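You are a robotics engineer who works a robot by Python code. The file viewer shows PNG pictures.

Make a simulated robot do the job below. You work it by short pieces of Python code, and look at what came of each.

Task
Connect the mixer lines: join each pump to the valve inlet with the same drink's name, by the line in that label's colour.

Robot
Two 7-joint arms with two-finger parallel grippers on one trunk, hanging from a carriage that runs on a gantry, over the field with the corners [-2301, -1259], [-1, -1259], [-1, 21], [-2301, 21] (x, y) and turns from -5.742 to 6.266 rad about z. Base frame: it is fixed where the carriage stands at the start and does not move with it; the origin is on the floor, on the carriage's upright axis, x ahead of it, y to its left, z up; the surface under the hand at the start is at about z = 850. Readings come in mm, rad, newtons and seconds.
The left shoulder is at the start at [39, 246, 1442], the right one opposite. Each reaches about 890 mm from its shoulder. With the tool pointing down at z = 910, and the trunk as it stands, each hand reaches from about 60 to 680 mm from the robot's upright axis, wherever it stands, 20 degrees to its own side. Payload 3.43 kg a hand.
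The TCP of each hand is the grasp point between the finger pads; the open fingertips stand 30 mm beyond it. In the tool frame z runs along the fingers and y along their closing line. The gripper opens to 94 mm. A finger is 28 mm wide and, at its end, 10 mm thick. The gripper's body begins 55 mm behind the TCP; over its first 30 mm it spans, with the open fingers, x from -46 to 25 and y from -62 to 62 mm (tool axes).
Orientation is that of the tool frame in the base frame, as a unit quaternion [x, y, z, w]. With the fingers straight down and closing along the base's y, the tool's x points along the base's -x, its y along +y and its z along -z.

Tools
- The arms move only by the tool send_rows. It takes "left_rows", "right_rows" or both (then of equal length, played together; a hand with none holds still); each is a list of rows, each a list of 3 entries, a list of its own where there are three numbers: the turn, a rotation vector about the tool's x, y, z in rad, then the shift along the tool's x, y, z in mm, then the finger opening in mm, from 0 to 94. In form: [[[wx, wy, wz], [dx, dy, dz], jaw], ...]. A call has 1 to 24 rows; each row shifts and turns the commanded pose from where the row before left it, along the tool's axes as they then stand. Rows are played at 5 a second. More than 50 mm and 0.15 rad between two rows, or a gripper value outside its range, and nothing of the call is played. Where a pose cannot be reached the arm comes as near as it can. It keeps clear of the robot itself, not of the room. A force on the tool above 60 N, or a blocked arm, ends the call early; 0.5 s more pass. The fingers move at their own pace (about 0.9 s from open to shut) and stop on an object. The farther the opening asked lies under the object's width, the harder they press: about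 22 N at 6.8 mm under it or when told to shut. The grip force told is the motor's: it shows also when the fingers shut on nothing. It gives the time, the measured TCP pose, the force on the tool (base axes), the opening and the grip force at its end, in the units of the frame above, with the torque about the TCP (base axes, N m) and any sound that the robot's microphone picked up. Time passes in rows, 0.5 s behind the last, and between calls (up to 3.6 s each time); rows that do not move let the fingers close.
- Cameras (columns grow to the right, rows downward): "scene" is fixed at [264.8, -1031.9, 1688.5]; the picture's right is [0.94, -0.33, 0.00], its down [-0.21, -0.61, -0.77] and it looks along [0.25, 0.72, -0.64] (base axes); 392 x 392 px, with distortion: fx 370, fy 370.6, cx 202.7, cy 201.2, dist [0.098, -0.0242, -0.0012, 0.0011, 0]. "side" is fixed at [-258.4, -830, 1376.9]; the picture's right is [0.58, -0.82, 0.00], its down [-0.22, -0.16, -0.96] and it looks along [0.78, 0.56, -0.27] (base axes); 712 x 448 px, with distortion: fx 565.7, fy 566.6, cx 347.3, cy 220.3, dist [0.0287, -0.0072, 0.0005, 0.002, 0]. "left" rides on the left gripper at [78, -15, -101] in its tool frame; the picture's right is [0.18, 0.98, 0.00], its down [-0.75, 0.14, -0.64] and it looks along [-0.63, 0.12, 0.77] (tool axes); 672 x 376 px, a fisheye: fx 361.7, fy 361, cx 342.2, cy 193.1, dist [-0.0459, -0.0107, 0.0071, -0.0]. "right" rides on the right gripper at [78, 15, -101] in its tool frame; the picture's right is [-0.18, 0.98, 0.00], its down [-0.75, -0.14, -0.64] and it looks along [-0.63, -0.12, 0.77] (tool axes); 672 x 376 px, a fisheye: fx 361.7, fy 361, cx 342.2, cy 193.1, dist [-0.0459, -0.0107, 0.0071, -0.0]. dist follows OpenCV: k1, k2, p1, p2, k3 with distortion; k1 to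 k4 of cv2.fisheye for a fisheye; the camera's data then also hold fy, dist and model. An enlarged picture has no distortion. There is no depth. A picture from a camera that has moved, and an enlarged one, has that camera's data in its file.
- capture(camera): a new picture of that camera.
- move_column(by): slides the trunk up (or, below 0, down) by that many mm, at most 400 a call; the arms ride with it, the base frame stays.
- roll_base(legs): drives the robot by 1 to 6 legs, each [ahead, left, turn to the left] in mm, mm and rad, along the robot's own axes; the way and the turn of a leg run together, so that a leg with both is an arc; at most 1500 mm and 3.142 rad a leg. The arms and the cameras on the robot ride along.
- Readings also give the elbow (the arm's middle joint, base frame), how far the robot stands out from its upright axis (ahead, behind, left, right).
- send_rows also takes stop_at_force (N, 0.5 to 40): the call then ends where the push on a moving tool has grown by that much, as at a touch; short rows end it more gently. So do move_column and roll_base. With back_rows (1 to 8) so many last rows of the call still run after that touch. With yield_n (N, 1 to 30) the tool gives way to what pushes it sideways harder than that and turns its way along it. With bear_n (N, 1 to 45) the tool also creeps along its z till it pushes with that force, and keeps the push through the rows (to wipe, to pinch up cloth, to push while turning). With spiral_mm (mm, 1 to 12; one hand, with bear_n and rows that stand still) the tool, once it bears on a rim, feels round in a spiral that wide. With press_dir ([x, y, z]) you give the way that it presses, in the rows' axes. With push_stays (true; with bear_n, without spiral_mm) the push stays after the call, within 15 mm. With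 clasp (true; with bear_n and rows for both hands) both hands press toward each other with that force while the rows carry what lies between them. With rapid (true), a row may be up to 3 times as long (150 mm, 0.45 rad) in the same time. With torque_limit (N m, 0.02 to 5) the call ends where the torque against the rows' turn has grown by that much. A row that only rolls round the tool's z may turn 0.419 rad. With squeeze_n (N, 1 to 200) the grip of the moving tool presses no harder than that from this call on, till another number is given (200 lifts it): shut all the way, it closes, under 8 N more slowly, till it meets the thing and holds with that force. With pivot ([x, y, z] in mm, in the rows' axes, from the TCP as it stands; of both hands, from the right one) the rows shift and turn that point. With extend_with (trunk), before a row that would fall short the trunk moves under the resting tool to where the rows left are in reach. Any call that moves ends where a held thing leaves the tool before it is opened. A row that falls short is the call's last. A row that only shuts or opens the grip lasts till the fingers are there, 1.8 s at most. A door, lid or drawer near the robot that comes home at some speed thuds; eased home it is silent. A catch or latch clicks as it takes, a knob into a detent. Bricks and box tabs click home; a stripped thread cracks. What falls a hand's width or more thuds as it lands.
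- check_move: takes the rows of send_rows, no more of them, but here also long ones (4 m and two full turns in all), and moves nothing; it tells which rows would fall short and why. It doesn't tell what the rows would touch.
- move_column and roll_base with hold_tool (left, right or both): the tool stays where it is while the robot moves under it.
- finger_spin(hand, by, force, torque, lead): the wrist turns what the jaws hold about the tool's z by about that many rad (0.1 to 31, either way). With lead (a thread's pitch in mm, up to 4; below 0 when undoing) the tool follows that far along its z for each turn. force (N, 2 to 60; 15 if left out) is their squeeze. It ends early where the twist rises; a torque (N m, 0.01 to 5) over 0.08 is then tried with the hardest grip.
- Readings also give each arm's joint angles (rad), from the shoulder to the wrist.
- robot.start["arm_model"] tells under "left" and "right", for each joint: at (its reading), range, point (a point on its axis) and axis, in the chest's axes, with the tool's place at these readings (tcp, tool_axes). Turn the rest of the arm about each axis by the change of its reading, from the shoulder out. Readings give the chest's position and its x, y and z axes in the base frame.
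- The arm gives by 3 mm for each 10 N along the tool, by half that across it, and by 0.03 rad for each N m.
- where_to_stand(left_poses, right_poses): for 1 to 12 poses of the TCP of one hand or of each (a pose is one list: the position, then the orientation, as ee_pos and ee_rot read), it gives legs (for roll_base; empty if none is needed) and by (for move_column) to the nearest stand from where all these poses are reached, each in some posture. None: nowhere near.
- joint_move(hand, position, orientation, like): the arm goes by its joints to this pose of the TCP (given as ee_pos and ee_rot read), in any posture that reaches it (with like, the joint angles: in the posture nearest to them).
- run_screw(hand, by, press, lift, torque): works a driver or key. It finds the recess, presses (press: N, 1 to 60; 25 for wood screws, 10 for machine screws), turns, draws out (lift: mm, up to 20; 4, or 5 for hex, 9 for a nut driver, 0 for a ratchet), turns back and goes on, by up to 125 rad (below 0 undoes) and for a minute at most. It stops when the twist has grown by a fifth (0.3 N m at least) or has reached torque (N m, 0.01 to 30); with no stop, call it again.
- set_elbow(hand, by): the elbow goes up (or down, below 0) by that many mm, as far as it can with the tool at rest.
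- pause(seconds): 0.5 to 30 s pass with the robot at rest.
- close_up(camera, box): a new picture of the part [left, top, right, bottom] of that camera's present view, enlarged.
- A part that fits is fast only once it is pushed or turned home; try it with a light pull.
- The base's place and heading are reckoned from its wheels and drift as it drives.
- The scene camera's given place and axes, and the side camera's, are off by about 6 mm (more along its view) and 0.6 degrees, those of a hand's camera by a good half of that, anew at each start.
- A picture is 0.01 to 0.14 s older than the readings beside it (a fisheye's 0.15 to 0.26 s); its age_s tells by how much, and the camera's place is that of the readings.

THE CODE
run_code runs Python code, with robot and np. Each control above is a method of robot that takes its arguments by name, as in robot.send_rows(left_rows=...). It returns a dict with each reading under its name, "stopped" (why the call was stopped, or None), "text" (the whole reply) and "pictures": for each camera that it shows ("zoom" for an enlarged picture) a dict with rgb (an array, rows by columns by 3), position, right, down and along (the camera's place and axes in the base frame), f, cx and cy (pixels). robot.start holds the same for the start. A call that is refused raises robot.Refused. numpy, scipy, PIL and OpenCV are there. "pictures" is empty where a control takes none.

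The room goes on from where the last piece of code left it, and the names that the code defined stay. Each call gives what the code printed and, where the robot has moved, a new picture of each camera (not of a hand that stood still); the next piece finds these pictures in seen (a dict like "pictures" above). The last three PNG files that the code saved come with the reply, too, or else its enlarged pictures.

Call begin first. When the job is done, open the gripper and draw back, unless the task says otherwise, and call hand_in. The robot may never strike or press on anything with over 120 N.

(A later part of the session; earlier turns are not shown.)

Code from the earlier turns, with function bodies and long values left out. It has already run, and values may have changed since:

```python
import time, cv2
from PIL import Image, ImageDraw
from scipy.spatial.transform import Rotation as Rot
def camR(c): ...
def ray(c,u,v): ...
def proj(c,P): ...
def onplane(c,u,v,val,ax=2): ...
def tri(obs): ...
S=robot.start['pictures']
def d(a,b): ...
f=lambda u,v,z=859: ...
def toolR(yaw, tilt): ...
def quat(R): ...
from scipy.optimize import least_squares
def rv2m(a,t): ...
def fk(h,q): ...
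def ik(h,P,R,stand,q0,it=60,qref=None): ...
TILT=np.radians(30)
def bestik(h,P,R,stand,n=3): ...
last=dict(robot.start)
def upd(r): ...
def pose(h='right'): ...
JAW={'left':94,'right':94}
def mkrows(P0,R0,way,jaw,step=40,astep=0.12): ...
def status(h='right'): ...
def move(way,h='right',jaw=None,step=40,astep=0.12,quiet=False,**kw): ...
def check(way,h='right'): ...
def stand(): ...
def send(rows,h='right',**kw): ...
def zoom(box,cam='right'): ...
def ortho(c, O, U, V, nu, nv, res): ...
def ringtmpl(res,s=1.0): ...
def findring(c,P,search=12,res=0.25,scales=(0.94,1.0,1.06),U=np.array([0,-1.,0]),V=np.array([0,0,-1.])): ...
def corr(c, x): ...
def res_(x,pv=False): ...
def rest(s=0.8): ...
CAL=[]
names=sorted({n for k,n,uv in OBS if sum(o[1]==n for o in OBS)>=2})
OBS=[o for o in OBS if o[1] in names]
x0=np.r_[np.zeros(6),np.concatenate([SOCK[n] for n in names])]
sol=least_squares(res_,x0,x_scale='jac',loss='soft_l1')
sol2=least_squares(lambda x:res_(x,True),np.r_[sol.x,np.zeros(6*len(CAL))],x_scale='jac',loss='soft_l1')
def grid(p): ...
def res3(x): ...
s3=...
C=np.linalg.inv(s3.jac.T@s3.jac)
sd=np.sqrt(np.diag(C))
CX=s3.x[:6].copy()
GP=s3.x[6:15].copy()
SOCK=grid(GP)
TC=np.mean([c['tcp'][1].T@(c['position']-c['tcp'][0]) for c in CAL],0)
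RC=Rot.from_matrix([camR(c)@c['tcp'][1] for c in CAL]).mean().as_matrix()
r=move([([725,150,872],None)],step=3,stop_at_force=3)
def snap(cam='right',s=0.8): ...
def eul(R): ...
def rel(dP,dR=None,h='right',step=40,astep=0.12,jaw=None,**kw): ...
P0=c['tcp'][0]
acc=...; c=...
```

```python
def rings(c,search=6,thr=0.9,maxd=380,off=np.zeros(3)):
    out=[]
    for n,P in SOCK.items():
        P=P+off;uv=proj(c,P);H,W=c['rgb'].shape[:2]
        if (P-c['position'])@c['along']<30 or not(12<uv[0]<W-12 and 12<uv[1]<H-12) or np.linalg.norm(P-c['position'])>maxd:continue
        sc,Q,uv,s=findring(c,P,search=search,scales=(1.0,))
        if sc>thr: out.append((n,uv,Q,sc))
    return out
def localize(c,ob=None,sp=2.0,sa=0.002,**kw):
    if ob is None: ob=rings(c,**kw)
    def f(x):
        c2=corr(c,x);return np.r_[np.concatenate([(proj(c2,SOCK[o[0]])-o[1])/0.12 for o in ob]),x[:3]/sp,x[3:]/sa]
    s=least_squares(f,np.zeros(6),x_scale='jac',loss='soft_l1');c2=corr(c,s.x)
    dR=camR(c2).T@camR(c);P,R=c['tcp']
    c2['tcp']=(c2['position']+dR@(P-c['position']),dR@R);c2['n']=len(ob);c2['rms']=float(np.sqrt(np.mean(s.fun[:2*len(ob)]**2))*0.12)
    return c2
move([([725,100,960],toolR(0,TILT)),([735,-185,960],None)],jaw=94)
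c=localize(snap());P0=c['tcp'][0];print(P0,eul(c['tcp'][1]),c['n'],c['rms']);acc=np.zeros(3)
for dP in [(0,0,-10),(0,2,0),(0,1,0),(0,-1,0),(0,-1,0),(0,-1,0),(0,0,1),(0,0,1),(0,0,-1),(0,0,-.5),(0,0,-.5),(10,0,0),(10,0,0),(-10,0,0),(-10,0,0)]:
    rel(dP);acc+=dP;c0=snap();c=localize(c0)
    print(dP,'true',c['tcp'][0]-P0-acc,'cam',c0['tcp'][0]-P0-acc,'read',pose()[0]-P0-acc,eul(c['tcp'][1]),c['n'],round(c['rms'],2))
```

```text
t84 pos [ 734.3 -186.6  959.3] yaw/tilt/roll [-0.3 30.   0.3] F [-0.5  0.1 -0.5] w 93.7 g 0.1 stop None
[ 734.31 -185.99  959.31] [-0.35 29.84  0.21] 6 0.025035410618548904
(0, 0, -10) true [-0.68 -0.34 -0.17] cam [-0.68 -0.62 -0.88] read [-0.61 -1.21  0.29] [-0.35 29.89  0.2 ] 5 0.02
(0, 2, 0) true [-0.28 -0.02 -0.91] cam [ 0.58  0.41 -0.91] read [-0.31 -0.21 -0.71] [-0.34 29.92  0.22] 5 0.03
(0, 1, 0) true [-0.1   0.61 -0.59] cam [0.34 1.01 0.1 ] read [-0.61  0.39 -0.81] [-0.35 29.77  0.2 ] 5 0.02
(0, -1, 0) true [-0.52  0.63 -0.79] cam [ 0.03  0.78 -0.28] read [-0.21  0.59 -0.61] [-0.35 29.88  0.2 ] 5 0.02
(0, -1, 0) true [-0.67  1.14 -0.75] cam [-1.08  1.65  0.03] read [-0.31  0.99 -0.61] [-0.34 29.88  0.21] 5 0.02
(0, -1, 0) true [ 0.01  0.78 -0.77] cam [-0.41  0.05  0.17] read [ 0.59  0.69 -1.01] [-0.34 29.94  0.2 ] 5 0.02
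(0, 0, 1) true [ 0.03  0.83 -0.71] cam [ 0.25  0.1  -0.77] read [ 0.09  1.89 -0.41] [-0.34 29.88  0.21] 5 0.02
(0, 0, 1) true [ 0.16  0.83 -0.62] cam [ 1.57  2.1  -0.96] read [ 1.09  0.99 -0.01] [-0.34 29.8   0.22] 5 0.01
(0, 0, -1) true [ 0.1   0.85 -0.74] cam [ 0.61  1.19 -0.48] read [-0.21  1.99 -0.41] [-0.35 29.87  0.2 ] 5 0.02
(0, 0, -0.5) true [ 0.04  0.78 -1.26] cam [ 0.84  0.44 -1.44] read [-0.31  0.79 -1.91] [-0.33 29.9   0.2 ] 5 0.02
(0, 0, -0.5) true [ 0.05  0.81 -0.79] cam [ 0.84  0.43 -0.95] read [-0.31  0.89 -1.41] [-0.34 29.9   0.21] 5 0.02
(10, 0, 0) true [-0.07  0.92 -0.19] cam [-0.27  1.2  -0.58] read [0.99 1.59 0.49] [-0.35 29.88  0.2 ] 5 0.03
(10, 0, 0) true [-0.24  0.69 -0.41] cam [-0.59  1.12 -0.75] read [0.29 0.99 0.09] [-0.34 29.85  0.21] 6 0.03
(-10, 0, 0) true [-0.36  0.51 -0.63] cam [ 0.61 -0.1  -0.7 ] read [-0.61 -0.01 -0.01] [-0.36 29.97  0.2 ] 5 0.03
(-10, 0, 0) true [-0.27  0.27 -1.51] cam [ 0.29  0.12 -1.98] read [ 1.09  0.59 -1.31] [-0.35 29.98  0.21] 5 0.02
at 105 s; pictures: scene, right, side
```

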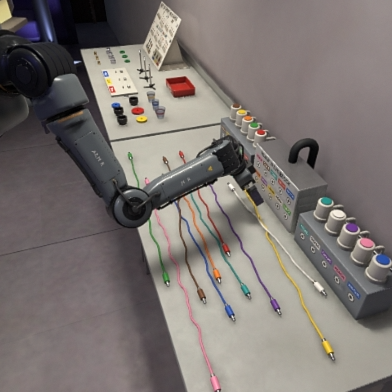

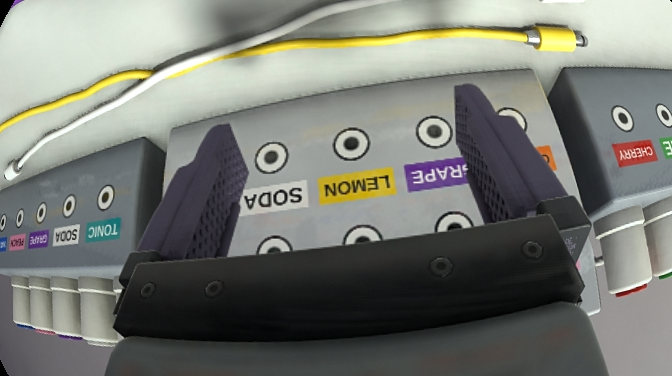

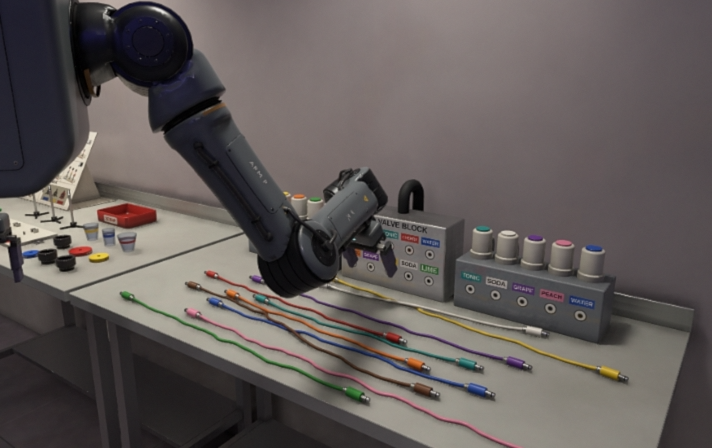

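```python
CMD=list(c['tcp'])
def sync():
    c=snap();P,R=pose();CMD[0]=(P+c['tcp'][0])/2;CMD[1]=c['tcp'][1];return c
def go(way,jaw=None,step=40,astep=0.12,quiet=True,**kw):
    if jaw is not None: JAW['right']=jaw
    rows=mkrows(CMD[0],CMD[1],way,JAW['right'],step,astep)
    r=send(rows,'right',**kw)
    if last['stopped'] or 'bear_n' in kw or 'yield_n' in kw:
        st=last['stopped'];CMD[0],CMD[1]=pose();last['stopped']=st
    else:
        for P,R in way:
            CMD[0]=np.array(P,float)
            if R is not None: CMD[1]=R
        P,R=pose();e=np.linalg.norm(P-CMD[0]);ea=np.degrees(np.linalg.norm(Rot.from_matrix(R@CMD[1].T).as_rotvec()))
        if e>4.5 or ea>1.5: print('DEV',(P-CMD[0]).round(1),round(ea,1))
    if not quiet: status()
    return r
def by(dP,**kw): return go([(CMD[0]+np.array(dP,float),None)],**kw)
def chk(way):
    return robot.check_move(right_rows=mkrows(CMD[0],CMD[1],way,JAW['right'],150,0.45))['text']
GM=np.ones((376,672),np.uint8)
cv2.fillPoly(GM,[np.array([(100,376),(108,320),(118,250),(165,180),(212,118),(236,118),(254,170),(244,245),(470,218),(450,170),(450,80),(480,80),(525,115),(565,195),(592,200),(595,300),(615,376)])],0)
def mosaic(cs,x0=340,x1=840,y0=-780,y1=340,res=1.0,z=855):
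    X=np.arange(x1,x0,-res);Y=np.arange(y1,y0,-res)
    G=np.stack(np.broadcast_arrays(X[:,None],Y[None,:],z),-1).astype(float)
    out=np.zeros(G.shape[:2]+(3,),np.uint8);bw=np.zeros(G.shape[:2])
    for c in cs:
        q=proj(c,G.reshape(-1,3)).reshape(G.shape[:2]+(2,)).astype(np.float32)
        im=cv2.remap(c['rgb'],q[...,0],q[...,1],cv2.INTER_CUBIC);m=cv2.remap(GM,q[...,0],q[...,1],cv2.INTER_NEAREST)
        D=G-c['position'];dist=np.linalg.norm(D,axis=-1);w=m*(D@c['along']>0.45*dist)/dist
        s=w>bw;out[s]=im[s];bw[s]=w[s]
    for x in range(int(np.ceil(x0/100))*100,int(x1),100):
        j=int((x1-x)/res);cv2.line(out,(0,j),(12,j),(0,0,0),1);cv2.putText(out,str(x),(14,j+4),0,0.4,(0,0,0),1)
    for y in range(int(np.ceil(y0/100))*100,int(y1),100):
        i=int((y1-y)/res);cv2.putText(out,str(y),(i-14,out.shape[0]-14),0,0.4,(255,0,0),1)
        for x in range(int(np.ceil(x0/100))*100,int(x1),100): cv2.drawMarker(out,(i,int((x1-x)/res)),(0,0,0),cv2.MARKER_CROSS,5)
    return out
MAP=[]
for P in [(640,130,1100),(660,-180,1100),(640,-480,1100),(520,-520,1100),(520,-200,1080),(520,130,1100)]:
    R=toolR(0,0 if P[0]>600 else np.radians(-10))
    t=chk([(P,R)]);print(P,t)
    if 'short' in t and 'no row' not in t.lower(): continue
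    go([(P,R)],jaw=94)
    if last['stopped']: break
    MAP.append(snap())
if MAP: Image.fromarray(mosaic(MAP)).save('map.png')
```

```text
(640, 130, 1100) every row is in reach
(660, -180, 1100) right hand would fall short: row 3 (row 3: joint 3, 5 at its end (1 is at the shoulder); short by 62.0 mm and 0.0 rad; another posture of the arm reaches the last pose; with extend_with the robot looks for a place from which the rows are in reach)
(640, -480, 1100) right hand would fall short: row 2, 3, 4, 5 (row 2: joint 3, 5 at its end (1 is at the shoulder); short by 6.0 mm and 0.0 rad; another posture of the arm reaches the last pose; with extend_with the robot looks for a place from which the rows are in reach)
(520, -520, 1100) right hand would fall short: row 2, 3, 4, 5 (row 2: joint 3, 5 at its end (1 is at the shoulder); short by 38.0 mm and 0.017 rad; another posture of the arm reaches the last pose; with extend_with the robot looks for a place from which the rows are in reach)
(520, -200, 1080) right hand would fall short: row 1, 3 (row 1: joint 5, 7 at its end (1 is at the shoulder); short by 29.0 mm and 0.017 rad; another posture of the arm reaches the last pose; with extend_with the robot looks for a place from which the rows are in reach)
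(520, 130, 1100) right hand would fall short: row 1 (row 1: joint 5, 7 at its end (1 is at the shoulder); short by 101.0 mm and 0.157 rad; another posture of the arm reaches the last pose; with extend_with the robot looks for a place from which the rows are in reach)
at 110 s; pictures: scene, right, side, map.png
```

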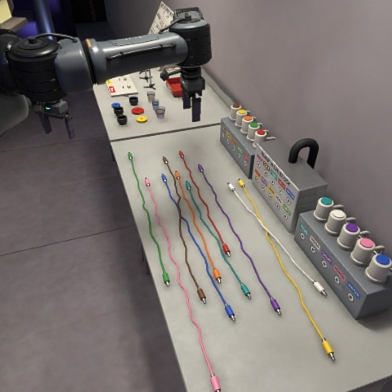

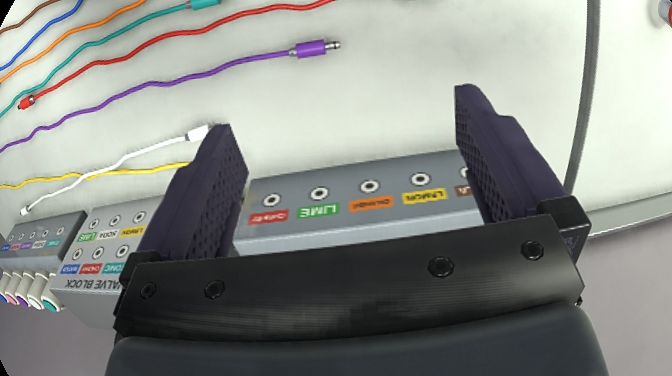

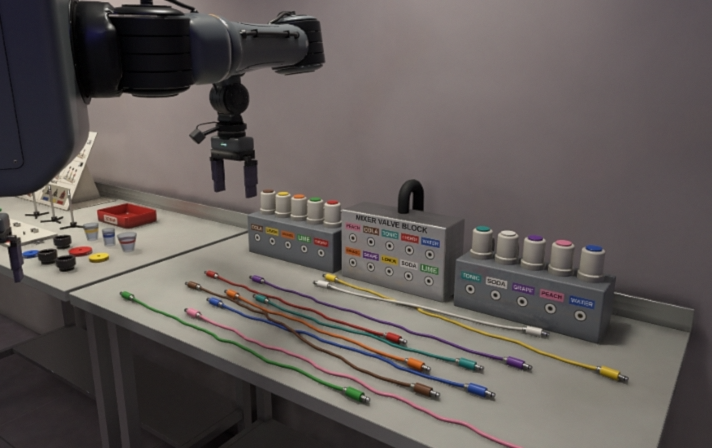

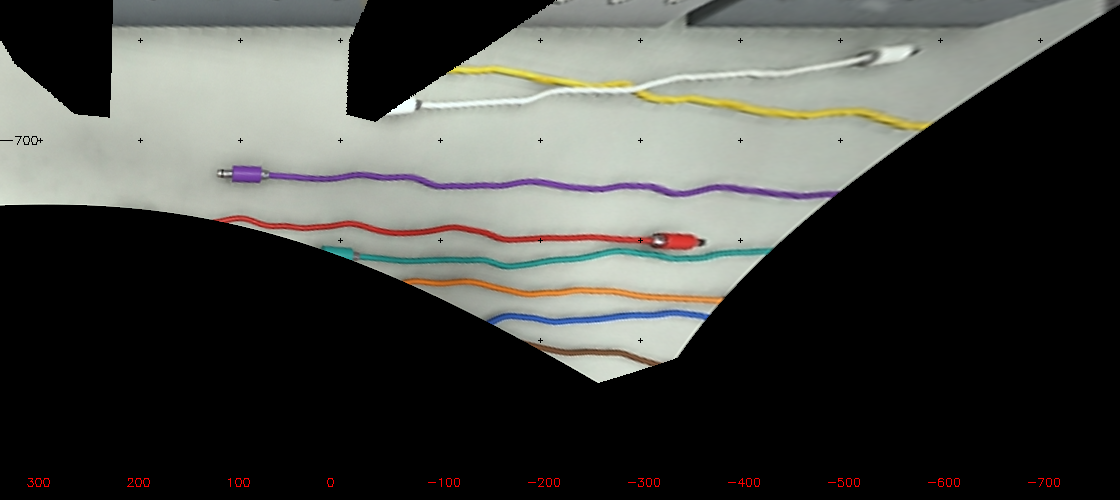

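```python
print(last['right_joint angles'])
FX={'scene':np.zeros(6),'side':np.zeros(6)}
def zat(cam,P,half,full=None):
    c=corr(S[cam],FX[cam]) if cam!='right' else full
    u,v=proj(c,P);D=np.linalg.norm(np.array(P)-c['position']);hp=half*c['f']/D
    H,W=c['rgb'].shape[:2];hx=hp*(W/H if cam=='side' else 1)
    box=[max(0,u-hx),max(0,v-hp),min(W,u+hx),min(H,v+hp)]
    z=dict(robot.close_up(camera=cam,box=[int(round(b)) for b in box])['pictures']['zoom'])
    if cam=='right':
        z['position']=c['position'];dR=camR(c).T@camR(c['raw']) if 'raw' in c else np.eye(3)
    else:
        z['position']=c['position'];dR=camR(c).T@camR(S[cam])
    z['right'],z['down'],z['along']=camR(z)@dR.T
    if full is not None: z['tcp']=full['tcp']
    return z
for cam in ('side','scene'):
    ob=[]
    for P in ([815,130,905],[815,-188,925],[815,-503,905]):
        z=zat(cam,P,130);off=np.zeros(3)
        got=[]
        for n,Q in SOCK.items():
            if abs(Q[1]-P[1])>135: continue
            sc,Q2,uv,s=findring(z,Q,search=24,res=0.5,scales=(1.0,))
            got.append((n,round(sc,2),(Q2-Q)[1:].round(1).tolist()))
            if sc>0.7: ob.append((n,ray(z,*uv)))
        print(cam,got)
    def f(x):
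        c2=corr(S[cam],x);dR=camR(c2).T@camR(S[cam])
        return np.r_[np.concatenate([np.cross(SOCK[n]-c2['position'],dR@dv)/0.4 for n,dv in ob]),x[:3]/8,x[3:]/0.012]
    s=least_squares(f,np.zeros(6),x_scale='jac',loss='soft_l1');FX[cam]=s.x
    print(cam,s.x[:3],np.degrees(s.x[3:]),np.sqrt(np.mean(s.fun[:-6]**2))*0.4,len(ob))
def overview(name='map.png',cam='scene',x0=340,x1=840,y0=-780,y1=340,res=1.0,z=855):
    cs=[zat(cam,[x,y,855],190) for x in (480,700) for y in (180,-120,-380,-620)]
    X=np.arange(x1,x0,-res);Y=np.arange(y1,y0,-res)
    G=np.stack(np.broadcast_arrays(X[:,None],Y[None,:],z),-1).astype(float)
    out=np.zeros(G.shape[:2]+(3,),np.uint8);bw=np.zeros(G.shape[:2])
    for c in cs:
        H,W=c['rgb'].shape[:2]
        q=proj(c,G.reshape(-1,3)).reshape(G.shape[:2]+(2,)).astype(np.float32)
        im=cv2.remap(c['rgb'],q[...,0],q[...,1],cv2.INTER_CUBIC)
        w=np.minimum(np.minimum(q[...,0],W-1-q[...,0]),np.minimum(q[...,1],H-1-q[...,1]));s=w>bw;out[s]=im[s];bw[s]=w[s]
    for x in range(int(np.ceil(x0/100))*100,int(x1),100):
        j=int((x1-x)/res);cv2.putText(out,str(x),(2,j+4),0,0.4,(255,0,0),1)
    for y in range(int(np.ceil(y0/100))*100,int(y1),100):
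        i=int((y1-y)/res);cv2.putText(out,str(y),(i-14,out.shape[0]-6),0,0.4,(255,0,0),1)
        for x in range(int(np.ceil(x0/100))*100,int(x1),100): cv2.drawMarker(out,(i,int((x1-x)/res)),(0,0,0),cv2.MARKER_CROSS,5)
    Image.fromarray(out).save(name);return out
_=overview()
```

```text
[1.649, 0.855, -1.751, 1.365, -1.463, 0.07, 2.972]
side [('p_cherry', 0.97, [-2.1, 4.4]), ('p_lime', 0.96, [-2.3, 4.4]), ('p_orange', 0.97, [-2.5, 4.5]), ('p_lemon', 0.96, [-2.7, 4.5]), ('p_cola', 0.97, [-2.9, 4.5])]
side [('v_peach', 0.91, [-1.7, 4.3]), ('v_cola', 0.92, [-1.5, 4.3]), ('v_tonic', 0.9, [-1.3, 4.3]), ('v_cherry', 0.92, [-1.2, 4.2]), ('v_water', 0.92, [-1.0, 4.2]), ('v_orange', 0.93, [-1.7, 4.5]), ('v_grape', 0.94, [-1.5, 4.5]), ('v_lemon', 0.93, [-1.3, 4.4]), ('v_soda', 0.94, [-1.2, 4.4]), ('v_lime', 0.94, [-1.0, 4.4])]
side [('p_tonic', 0.95, [-0.7, 4.3]), ('p_soda', 0.96, [-0.6, 4.3]), ('p_grape', 0.95, [-0.5, 4.3]), ('p_peach', 0.95, [-0.4, 4.3]), ('p_water', 0.93, [-0.3, 4.3])]
side [ 0.48  2.33 -1.55] [ 0.06  0.09 -0.04] 0.021703237544169977 20
scene [('p_cherry', 0.24, [20.8, 6.5]), ('p_lime', 0.48, [-24.5, -25.5]), ('p_orange', 0.34, [-12.2, 3.6]), ('p_lemon', 0.44, [22.4, 0.9]), ('p_cola', 0.48, [-2.7, 0.9])]
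scene [('v_peach', 0.63, [25.5, -23.5]), ('v_cola', 0.89, [24.7, -23.4]), ('v_tonic', 0.89, [22.8, -23.1]), ('v_cherry', 0.9, [21.0, -22.7]), ('v_water', 0.89, [19.3, -22.3]), ('v_orange', 0.67, [-25.5, -25.5]), ('v_grape', 0.74, [25.5, -25.5]), ('v_lemon', 0.87, [24.0, -25.5]), ('v_soda', 0.89, [22.0, -25.5]), ('v_lime', 0.89, [20.3, -25.1])]
scene [('p_tonic', 0.87, [16.9, -24.1]), ('p_soda', 0.86, [15.0, -23.7]), ('p_grape', 0.86, [13.3, -23.3]), ('p_peach', 0.88, [11.6, -22.9]), ('p_water', 0.88, [9.8, -22.5])]
scene [ 2.36 -2.61  4.27] [-0.09 -0.55  0.2 ] 0.0659056490916751 13
at 110 s; pictures: map.png
```

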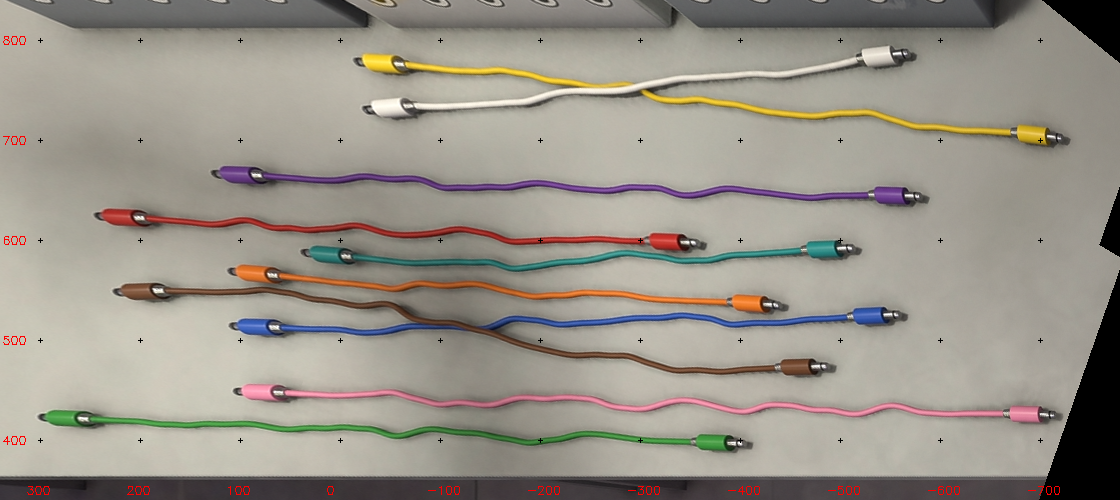

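```python
DW=[np.eye(3),np.zeros(3)]   # odometry -> world
def pose(h='right'):
    return DW[0]@np.array(last[h+'_ee_pos'],float)+DW[1],DW[0]@Rot.from_quat(last[h+'_ee_rot']).as_matrix()
def toW(c):
    c=dict(c);c['position']=DW[0]@np.array(c['position'])+DW[1];c['right'],c['down'],c['along']=camR(c)@DW[0].T;return c
def snap(cam='right',s=0.8):
    if s: rest(s)
    raw=robot.capture(camera=cam)['pictures'][cam];c=toW(raw)
    R=camR(c).T@RC;u,_,vt=np.linalg.svd(R);R=u@vt
    c['tcp']=(np.array(c['position'])-R@TC,R);c=corr(c,CX);c['raw']={k:raw[k] for k in('right','down','along')}
    return c
def jm(P,R,q):
    r=upd(robot.joint_move(hand='right',position=(DW[0].T@(np.array(P)-DW[1])).tolist(),orientation=quat(DW[0].T@R),like=[float(a) for a in q]))
    if r['stopped']: print('STOPPED',r['stopped']);CMD[0],CMD[1]=pose()
    else: CMD[0]=np.array(P,float);CMD[1]=R
    return r
def to_stand(y,hd,cz,x=0):
    P0,R0=pose();b=last['robot x, y, heading'];dz=cz-last['chest position'][2]
    if dz>15: upd(robot.move_column(by=float(dz)))
    dy=y-b[1];dx=min(x,-2)-b[0];dh=hd-b[2];legs=[]
    if abs(dy)>15 or abs(dx)>15: legs.append([float(dx*np.cos(b[2])+dy*np.sin(b[2])),float(-dx*np.sin(b[2])+dy*np.cos(b[2])),0])
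    if abs(dh)>0.03: legs.append([0,0,float(dh)])
    if legs:
        r=upd(robot.roll_base(legs=legs))
        if r['stopped']:print('STOPPED',r['stopped'])
    if dz<-15: upd(robot.move_column(by=float(dz)))
    sync();print('stand',last['robot x, y, heading'],last['chest position'],'tcp',CMD[0])
def interp(way,dp=60,da=0.25):
    out=[way[0]]
    for (P0,R0),(P1,R1) in zip(way,way[1:]):
        P0=np.array(P0,float);P1=np.array(P1,float);w=Rot.from_matrix(R0.T@R1).as_rotvec()
        n=int(max(1,np.ceil(np.linalg.norm(P1-P0)/dp),np.ceil(np.linalg.norm(w)/da)))
        out+=[(P0+(P1-P0)*(i+1)/n,R0@Rot.from_rotvec(w*(i+1)/n).as_matrix()) for i in range(n)]
    return out
QINS=[0.1,0.4,0.7,1.4,0.,-1.2,0.3]
def track(way,st):
    # tracked backward from the last pose
    ps=interp(way,90,0.35)[::-1];q=QINS;m=9;
    for i,(P,R) in enumerate(ps):
        q,err,mg,pts=ik('right',P,R,st,q,35 if i==0 else 16)
        if err>2: return -1,q
        e=pts[3];rad=np.hypot(e[0]-st[0],e[1]-st[1])
        m=min(m,mg,(rad-190)/150,(e[2]-980)/100)
    return m,q
def plan(way,ys=(0,-100,-200,-300,-400,-500),hs=(0.3,0.6,0.9),zs=(1380,),top=4):
    res=[(track(way,(0,y,h,z)),(y,h,z)) for y in ys for h in hs for z in zs]
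    res.sort(key=lambda a:-a[0][0])
    print('now %.2f'%track(way,stand())[0],[(s,round(float(m),2)) for (m,q),s in res[:top]])
    return res[0][1],res[0][0][1]
b=last['robot x, y, heading'];B=rv2m([0,0,1],b[2])
move([(B@[340,380,0]+[b[0],b[1],1000],None)],'left')
HK=[([760,-500,1000],toolR(0,TILT)),([776,-505,885],toolR(0,TILT)),([715,-505,885],toolR(0,TILT))]
t0=time.time();print(plan(HK),time.time()-t0)
def grasp_pose(C,yaw,sK=-26.7,hK=1.5,tilt=None):
    # C barrel centre; K is the finger's lowest corner
    R=toolR(yaw,TILT if tilt is None else tilt);a=np.array([np.cos(yaw),np.sin(yaw),0])
    K=np.array([C[0],C[1],850+hK])+a*(14+sK);return K-R@[14,0,30],R
def job(C,yaw,sock):
    P,R=grasp_pose(C,yaw);s=SOCK[sock];Pi,Ri=grasp_pose([s[0]-14,s[1]],0);Pi[2]+=s[2]-858.5
    return [(P+[0,0,70],R),(P,R),(P+[0,0,110],R),(Pi+[-70,0,60],Ri),(Pi+[-30,0,0],Ri),(Pi,Ri)]
print(job([733,-48],np.pi/2,'v_soda')[-1])
print(plan(job([733,-48],np.pi/2,'v_soda')));print(plan(job([745,-525],-1.0,'p_soda')))
```

```text
NOTE ["left hand out of reach, approached as far as the arm can: row 1 (row 1: the arm would meet the robot's body; short by 34.0 mm and 0.0 rad)"]
t110 pos [181.  348.8 980.5] yaw/tilt/roll [51.1 -0.1  0. ] F [-0.6  0.1 -0.3] w 94.1 g 0.0 stop short
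now 0.47 [((-100, 0.6, 1380), 0.69), ((-200, 0.3, 1380), 0.66), ((-200, 0.6, 1380), 0.64), ((-300, 0.3, 1380), 0.63)]
((-100, 0.6, 1380), array([ 0.32,  0.44,  1.12,  1.3 , -0.75, -1.31,  0.19])) 1.0433635711669922
(array([ 785.52, -239.85,  919.85]), array([[-0.87,  0.  ,  0.5 ],
       [ 0.  ,  1.  ,  0.  ],
       [-0.5 ,  0.  , -0.87]]))
now 0.07 [((-300, 0.9, 1380), 0.41), ((-200, 0.6, 1380), 0.33), ((-100, 0.6, 1380), 0.3), ((-200, 0.9, 1380), 0.25)]
((-300, 0.9, 1380), array([ 0.69,  0.19,  0.74,  0.88, -0.92, -1.33, -0.46]))
now 0.48 [((0, 0.6, 1380), 0.61), ((-100, 0.3, 1380), 0.57), ((-100, 0.9, 1380), 0.53), ((-100, 0.6, 1380), 0.52)]
((0, 0.6, 1380), array([ 0.12,  0.62,  0.75,  1.11,  0.04, -1.26,  0.75]))
at 110 s; pictures: scene, side
```

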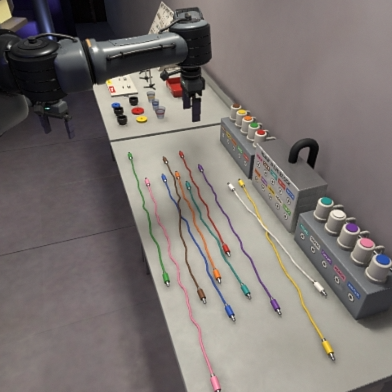

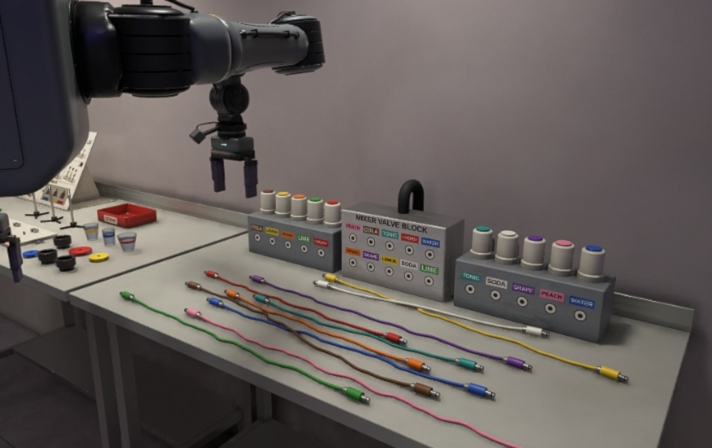

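```python
st=stand();B=rv2m([0,0,1],st[2]);P=B@[400,440,0]+[st[0],st[1],1020];R=toolR(st[2]+0.4,0.45)
s=ik('left',P,R,st,[0.1,0.3,-0.2,1.6,0,-1.4,0]);print(P,s[:3],s[3][3])
r=upd(robot.joint_move(hand='left',position=P.tolist(),orientation=quat(R),like=s[0].tolist()));status('left')
P,R=np.array([700,-300,1080.]),toolR(0,TILT)
s=ik('right',P,R,st,QINS);print(s[:3]);jm(P,R,s[0]);status()
go([([740,-503,960],R)],jaw=0,quiet=False)
c=localize(snap());print(c['tcp'][0],c['n'],c['rms'],CMD[0],eul(c['tcp'][1]))
z=zat('scene',[775,-520,855],90)
Image.fromarray(ortho(z,[775,-520,854],[0,-1,0],[-1,0,0],600,400,0.25)).save('a.png')
```

```text
[ -92.56  528.07 1020.  ] (array([-0.1 ,  0.04,  0.35,  2.17,  0.57, -1.65, -0.49]), np.float64(2.7191726704170776e-13), np.float64(0.34487394431378426)) [-189.95  136.67 1044.47]
t112 pos [ -92.3  526.8 1020.6] yaw/tilt/roll [74.3 25.9 -0.2] F [0.  0.6 0.2] w 94.1 g 0.0 stop None
(array([ 0.3 ,  0.1 ,  1.32,  2.  , -0.19, -1.71, -0.3 ]), np.float64(9.700578851572012e-13), np.float64(0.2994804368260382))
t118 pos [ 700.3 -299.9 1080.2] yaw/tilt/roll [-0.1 30.3  0. ] F [-0.5 -0.2  0.7] w 93.7 g 0.1 stop None
t120 pos [ 741.6 -502.9  960.4] yaw/tilt/roll [ 0.  30.   0.3] F [-0.2 -0.3  0.1] w 0.0 g 17.1 stop None
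[ 740.65 -503.34  959.4 ] 6 0.019753902745414383 [ 740. -503.  960.] [-0.04 29.97  0.1 ]
at 121 s; pictures: scene, right, left, side, a.png
```

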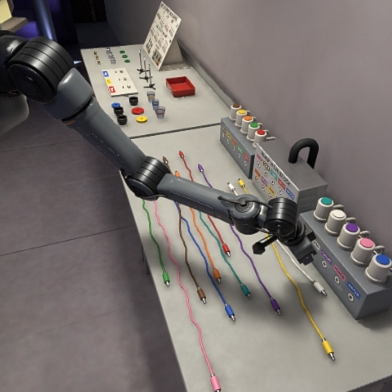

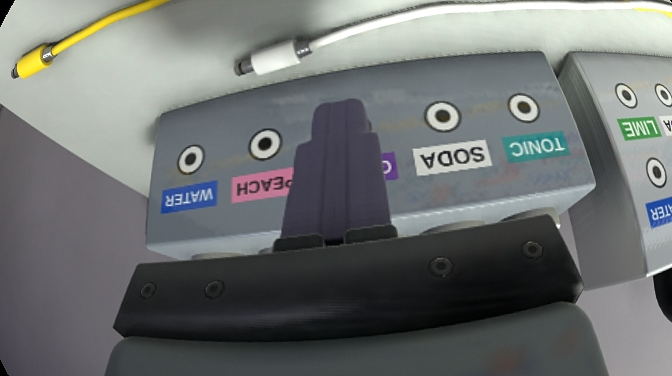

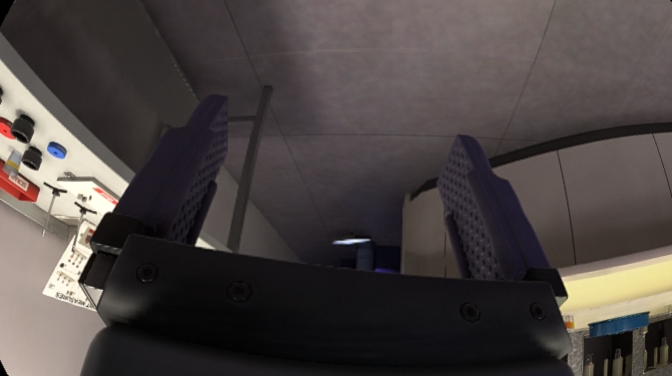

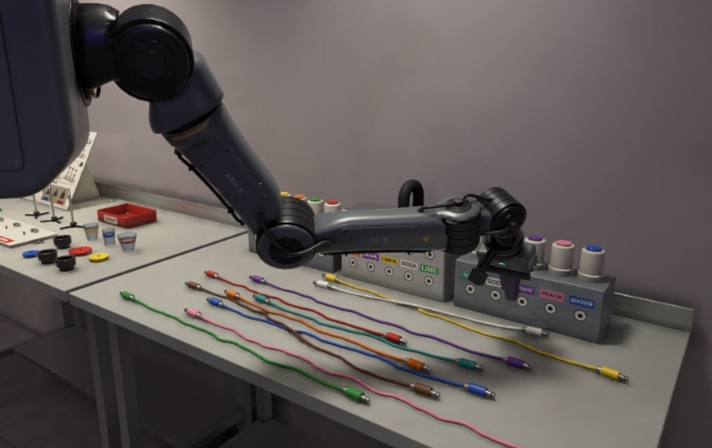

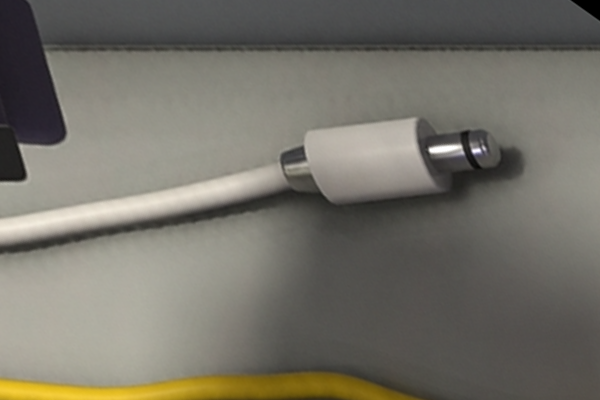

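```python
R=toolR(0,TILT)
def Kpose(x,y,z,R): return np.array([x,y,z],float)-R@[14,0,30]
go([(Kpose(784,-492,880,R),R)])
c=localize(snap());print(c['tcp'][0]-CMD[0],c['n'])
go([(Kpose(784,-492,851.5,R),R)],step=5,stop_at_force=4,quiet=False)
if not last['stopped']:
    go([(Kpose(728,-492,851.5,R),R)],step=6,stop_at_force=6,quiet=False)
    by([8,0,0]);by([0,0,80])
_=overview(y0=-780,y1=100,x0=560)
```

```text
[ 0.58 -0.63  0.98] 4
t124 pos [ 781.7 -492.4  885.5] yaw/tilt/roll [ 0.  30.   0.3] F [-0.2 -0.8  0. ] w 0.0 g 17.1 stop None
t127 pos [ 725.9 -491.9  883.8] yaw/tilt/roll [-0.1 30.1  0.3] F [0.  0.1 0.5] w 0.0 g 17.0 stop None
at 128 s; pictures: scene, right, side, map.png
```

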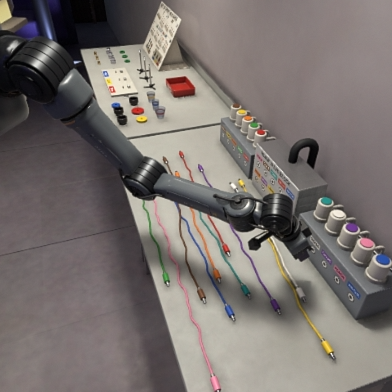

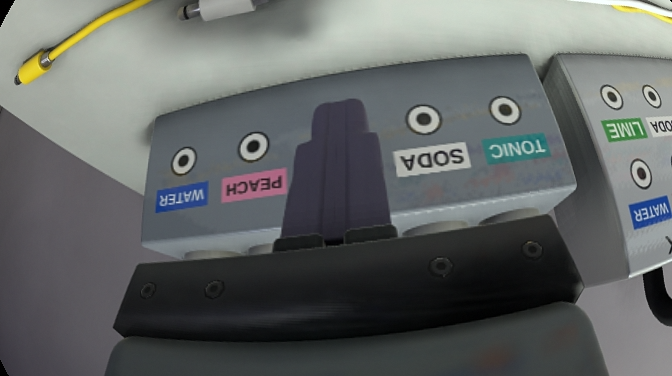

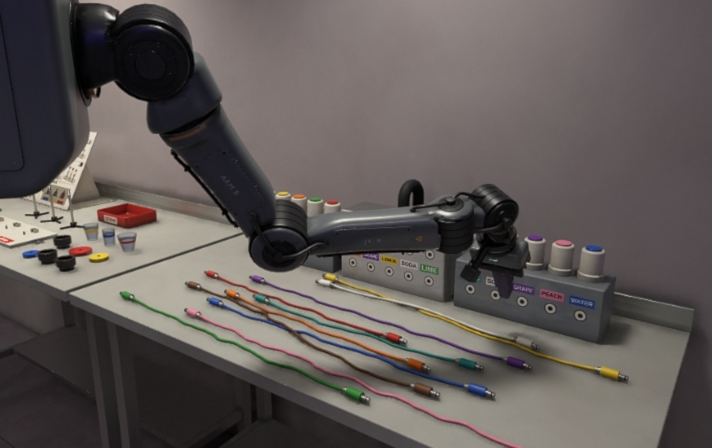

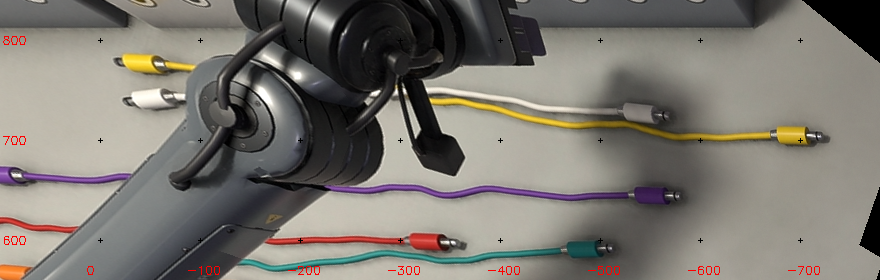

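```python
def hook(x0,y0,x1,y1,yaw=0,zup=60):
    R=toolR(yaw,TILT)
    go([(Kpose(x0,y0,850+zup,R),R),(Kpose(x0,y0,868,R),R)],jaw=0)
    if last['stopped']: return
    go([(Kpose(x0,y0,851.5,R),R)],step=5,stop_at_force=4,quiet=False)
    if not last['stopped']:
        go([(Kpose(x1,y1,851.5,R),R)],step=6,stop_at_force=6,quiet=False)
    dv=np.array([x0-x1,y0-y1,0.]);by(dv/np.linalg.norm(dv)*6);by([0,0,zup])
hook(720,-588,688,-588)
way=job([728,-540],-np.pi/2-0.05,'p_soda')
print(plan(way));print(chk(way))
```

```text
t131 pos [ 716.5 -586.9  884.4] yaw/tilt/roll [ 0.1 30.   0.2] F [-0.3  0.7 -0.7] w 0.0 g 16.6 stop None
t132 pos [ 685.3 -587.9  883.4] yaw/tilt/roll [-0.  30.   0.1] F [ 0.2  0.1 -0.4] w 0.0 g 16.6 stop None
now 0.38 [((0, 0.9, 1380), 0.41), ((0, 0.6, 1380), 0.33), ((-100, 0.9, 1380), 0.31), ((-100, 0.6, 1380), 0.3)]
((0, 0.9, 1380), array([-0.13,  0.75,  1.07,  0.89,  0.38, -1.4 ,  1.  ]))
every row is in reach
at 134 s; pictures: scene, right, side
```

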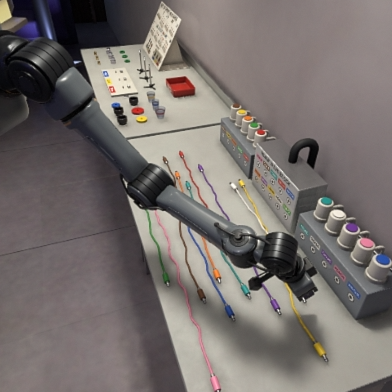

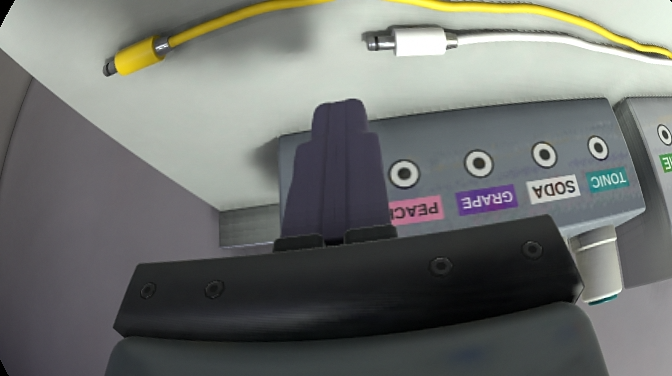

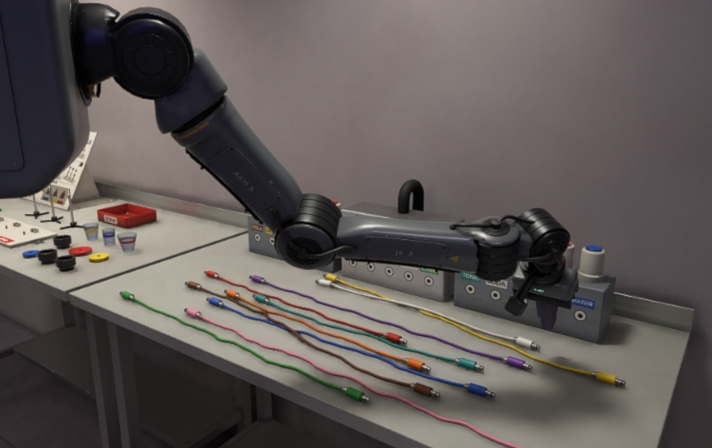

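```python
from scipy.ndimage import map_coordinates, gaussian_filter
DIM=dict(L=28.,r=8.5,Lt=15.,rt=4.)
def axis(yaw,pitch): return np.array([np.cos(yaw)*np.cos(pitch),np.sin(yaw)*np.cos(pitch),np.sin(pitch)])
def circ(C,a,r,n=48):
    u=np.cross(a,[0,0,1.]);u/=np.linalg.norm(u);v=np.cross(a,u);t=np.arange(n)*2*np.pi/n
    return C+r*(np.cos(t)[:,None]*u+np.sin(t)[:,None]*v)
def hull(c,C,a,s0,s1,r0,r1=None):
    q=proj(c,np.vstack([circ(C+a*s0,a,r0),circ(C+a*s1,a,r0 if r1 is None else r1)]))
    return q[cv2.convexHull(q.astype(np.float32),returnPoints=False)[:,0]]
def hnorm(H):
    E=np.roll(H,-1,0)-H;N=np.c_[E[:,1],-E[:,0]];N/=np.linalg.norm(N,axis=1)[:,None]+1e-9
    if np.mean(np.sum(N*(H-H.mean(0)),1))<0:N=-N
    return E,N
def sdist(H,p):
    E,N=hnorm(H);return np.max(p@N.T-np.sum(N*H,1),1)
COL=dict(yellow=(230,190,20),purple=(110,45,160),red=(200,30,30),teal=(30,150,145),orange=(235,115,25),brown=(115,65,35),blue=(30,75,190),pink=(225,105,150),green=(40,150,45),white=(230,230,230))
def feat(rgb,col):
    im=cv2.GaussianBlur(rgb,(0,0),0.8).astype(np.float32)
    if col=='white': return im.mean(2)/120
    ch=lambda x:(x-x.mean(-1,keepdims=True))/(x.mean(-1,keepdims=True)+25)
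    t=ch(np.array(COL[col],np.float32));n=np.linalg.norm(t);x=ch(im);p=x@t/n
    return np.clip((p-0.8*np.linalg.norm(x-p[...,None]*t/n,axis=-1))/n,0,0.75)/0.75
def fingers(c,w):
    P,R=c['tcp'];out=[]
    for sg in(1,-1):
        for z0,z1,th in((0,30.5,11),(-60,0,19)):
            B=np.array([[x,sg*(w/2+y),z] for x in(-14.5,14.5) for y in(-0.3,th) for z in(z0,z1)])
            q=proj(c,B@R.T+P);out.append(q[cv2.convexHull(q.astype(np.float32),returnPoints=False)[:,0]])
    return out
def fitplug(views,col,x0,prior=(50,50,1.0,1.0,0.05),mean=None,ranges=(5,3,1.5,0.8),free=False,occ=None):
    x=np.r_[x0,DIM['L'],DIM['r']].astype(float);mean=x.copy() if mean is None else np.r_[mean,DIM['L'],DIM['r']]
    sp=np.r_[prior,(3,3) if free else (1e-3,1e-3)];F=[feat(c['rgb'],col) for c in views]
    for rg in ranges:
        C=x[:3];a=axis(*x[3:5]);L,r=x[5:];ed=[]
        for k,c in enumerate(views):
            pm=c['f']/((C-c['position'])@c['along']);H=hull(c,C,a,-L/2,L/2,r);E,N=hnorm(H)
            ln=np.linalg.norm(E,axis=1);cs=np.r_[0,np.cumsum(ln)];t=(np.arange(90)+.5)/90*cs[-1];i=np.searchsorted(cs,t)-1
            p=H[i]+E[i]*((t-cs[i])/ln[i])[:,None];n=N[i]
            front=(c['position']-C)@a>0
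            ex=[hull(c,C,a,L/2,L/2+15,4.3) if front else hull(c,C,a,-L/2-25,-L/2,3.5,6)]
            if occ is not None and 'tcp' in c: ex+=fingers(c,occ)
            ok=np.all([sdist(h,p)>0.4*pm for h in ex],0)
            s=np.arange(-rg*pm,rg*pm+.01,0.5);G=p[:,None]+s[None,:,None]*n[:,None]
            pr=map_coordinates(F[k],[G[...,1],G[...,0]],order=1,mode='nearest');g=-np.gradient(gaussian_filter(pr,(0,2)),axis=1)
            if col=='white': g=np.maximum(g,-0.4*g)
            g=g*np.exp(-0.5*(s/(rg*pm*0.9))**2);j=g.argmax(1);ok&=(g.max(1)>0.008)&(j>0)&(j<len(s)-1)
            ed.append(((p+s[j][:,None]*n)[ok],pm))
        def f(x):
            a=axis(*x[3:5])
            return np.r_[np.concatenate([sdist(hull(c,x[:3],a,-x[5]/2,x[5]/2,x[6]),e)/pm/(0.15*rg+0.6/pm) for c,(e,pm) in zip(views,ed) if len(e)]),3*(x-mean)/sp]
        def loss(z):
            m=len(z)-7;o=np.vstack([np.log1p(z),1/(1+z),-1/(1+z)**2]);o[0,m:]=z[m:];o[1,m:]=1;o[2,m:]=0;return o
        x=least_squares(f,x,x_scale=[1,1,1,.05,.05,1,1],loss=loss,diff_step=None,max_nfev=25).x
    a=axis(*x[3:5]);q=[(len(e),round(float(np.median(np.abs(sdist(hull(c,x[:3],a,-x[5]/2,x[5]/2,x[6]),e)))/pm),2)) if len(e) else (0,9) for c,(e,pm) in zip(views,ed)]
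    return (x if free else x[:5]),q
def drawplug(c,x,size=300,half=38,extra=None):
    C=np.array(x[:3]);a=axis(*x[3:5]);L=DIM['L'];pm=c['f']/((C-c['position'])@c['along']);u,v=proj(c,C+a*5);k=size/(2*half*pm)
    sg=-1 if 'tcp' in c else 1
    M=np.array([[sg*k,0,size/2-sg*k*u],[0,sg*k,size/2-sg*k*v]]);im=cv2.warpAffine(c['rgb'],M,(size,size),flags=cv2.INTER_AREA if k<1 else cv2.INTER_CUBIC)
    for H,cl in [(hull(c,C,a,-L/2,L/2,DIM['r']),(0,255,255)),(hull(c,C,a,L/2,L/2+DIM['Lt'],DIM['rt']),(255,0,255))]+(extra or []):
        cv2.polylines(im,[np.round((H@M[:,:2].T+M[:,2])*16).astype(np.int32)],True,cl,1,cv2.LINE_AA,4)
    return im
def save(ims,name='a.png'): Image.fromarray(np.hstack(ims)).save(name)
c=localize(snap())
rows_=[]
for col,x0 in (('yellow',[690,-690,858.5,-np.pi/2+0.1,0]),('white',[728,-540,858.5,-np.pi/2-0.05,0])):
    zs=zat('side',x0[:3],40);V=[zat('right',x0[:3],45,c),zs,zat('scene',x0[:3],45)]
    if col=='yellow':
        m=feat(V[2]['rgb'],col)>0.5;m=cv2.morphologyEx(m.astype(np.uint8),cv2.MORPH_OPEN,np.ones((35,35),np.uint8));v,u=np.nonzero(m);x0[:3]=onplane(V[2],u.mean(),v.mean(),858.5)
    x,q=fitplug(V,col,x0,prior=(50,50,3,1,.1),free=True);print(col,x,np.degrees(x[3:5]),q)
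    rows_.append(np.hstack([drawplug(v,x) for v in V]))
Image.fromarray(np.vstack(rows_)).save('a.png')
```

```text
yellow [ 685.02 -693.03  856.71   -1.58    0.01   27.62    7.86] [-90.71   0.55] [(76, 0.4), (81, 0.04), (80, 0.1)]
white [ 728.53 -541.51  855.25   -1.71    0.02   27.57    8.04] [-97.82   1.2 ] [(80, 0.05), (80, 0.05), (13, 0.29)]
at 135 s; pictures: scene, side, a.png
```

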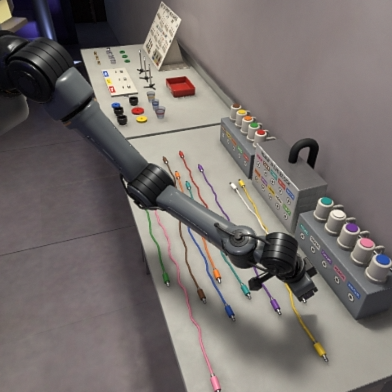

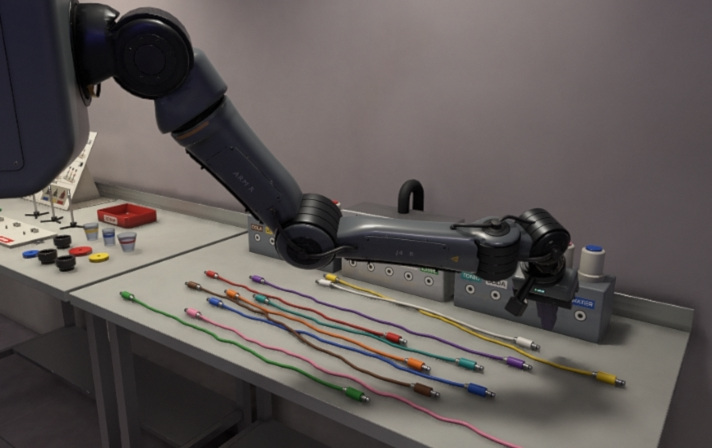

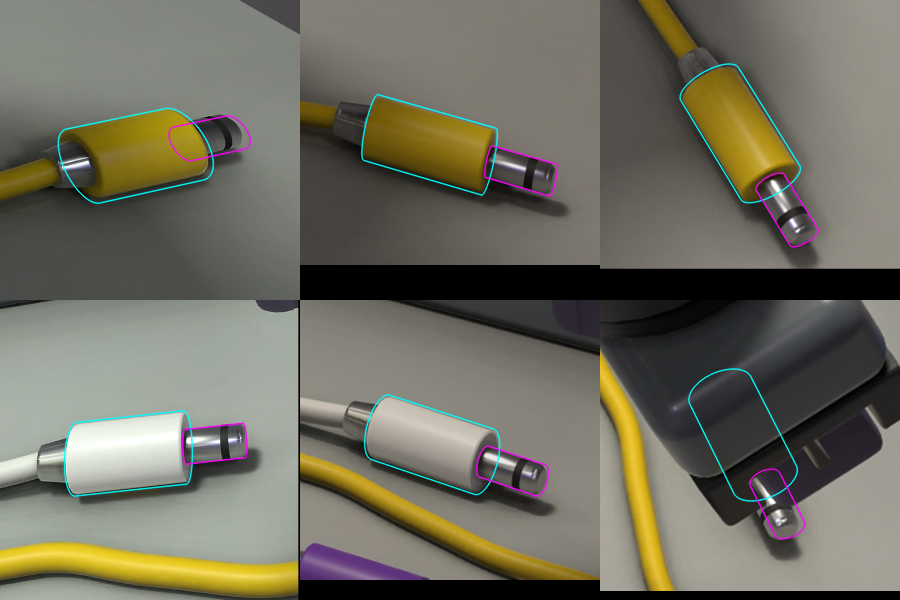

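```python
DIM.update(L=27.7,r=8.0);ZP=855.6
def hover(x,col,up=45,jaw=40,show=True,fixed=('side',)):
    P,R=grasp_pose(x[:3],x[3])
    go([(np.r_[P[:2],max(CMD[0][2],P[2]+up)],R),(P+[0,0,up],R)],jaw=jaw)
    if last['stopped']: return None
    return look(x,col,jaw,show,fixed)
def look(x,col,jaw,show=True,fixed=('side',)):
    c=snap();P,R=pose();e=(c['tcp'][0]+P)/2-CMD[0]
    if np.linalg.norm(e)>1.8 or np.linalg.norm(eul(c['tcp'][1])-eul(CMD[1]))>0.6: print('resync',e,eul(c['tcp'][1])-eul(CMD[1]));CMD[0]=CMD[0]+e;CMD[1]=c['tcp'][1]
    # put the camera where the commanded pose says
    dv=(CMD[0]-c['tcp'][0])*0.6;c['position']=c['position']+dv;c['tcp']=(c['tcp'][0]+dv,c['tcp'][1])
    z=zat('right',x[:3],40,c)
    x1,q=fitplug([z],col,x,prior=(50,50,0.5,1,.03),mean=[x[0],x[1],ZP,x[3],0.01],occ=jaw,ranges=(6,4,2,1,0.6))
    print('plug',x1[:3],np.degrees(x1[3:5]),q,'moved',x1[:3]-np.array(x[:3]))
    if show: save([drawplug(z,x1,400,40,[(h,(0,255,0)) for h in fingers(z,jaw)])]+[drawplug(zat(k,x1[:3],45),x1,400,40) for k in fixed])
    return x1
X=x[:5].copy();by([-30,20,20]);X=hover(X,'white')
```

```text
plug [ 726.17 -546.73  855.68] [-96.4    0.21] [(71, 0.05)] moved [-2.36 -5.22  0.43]
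at 140 s; pictures: scene, right, side, a.png
```

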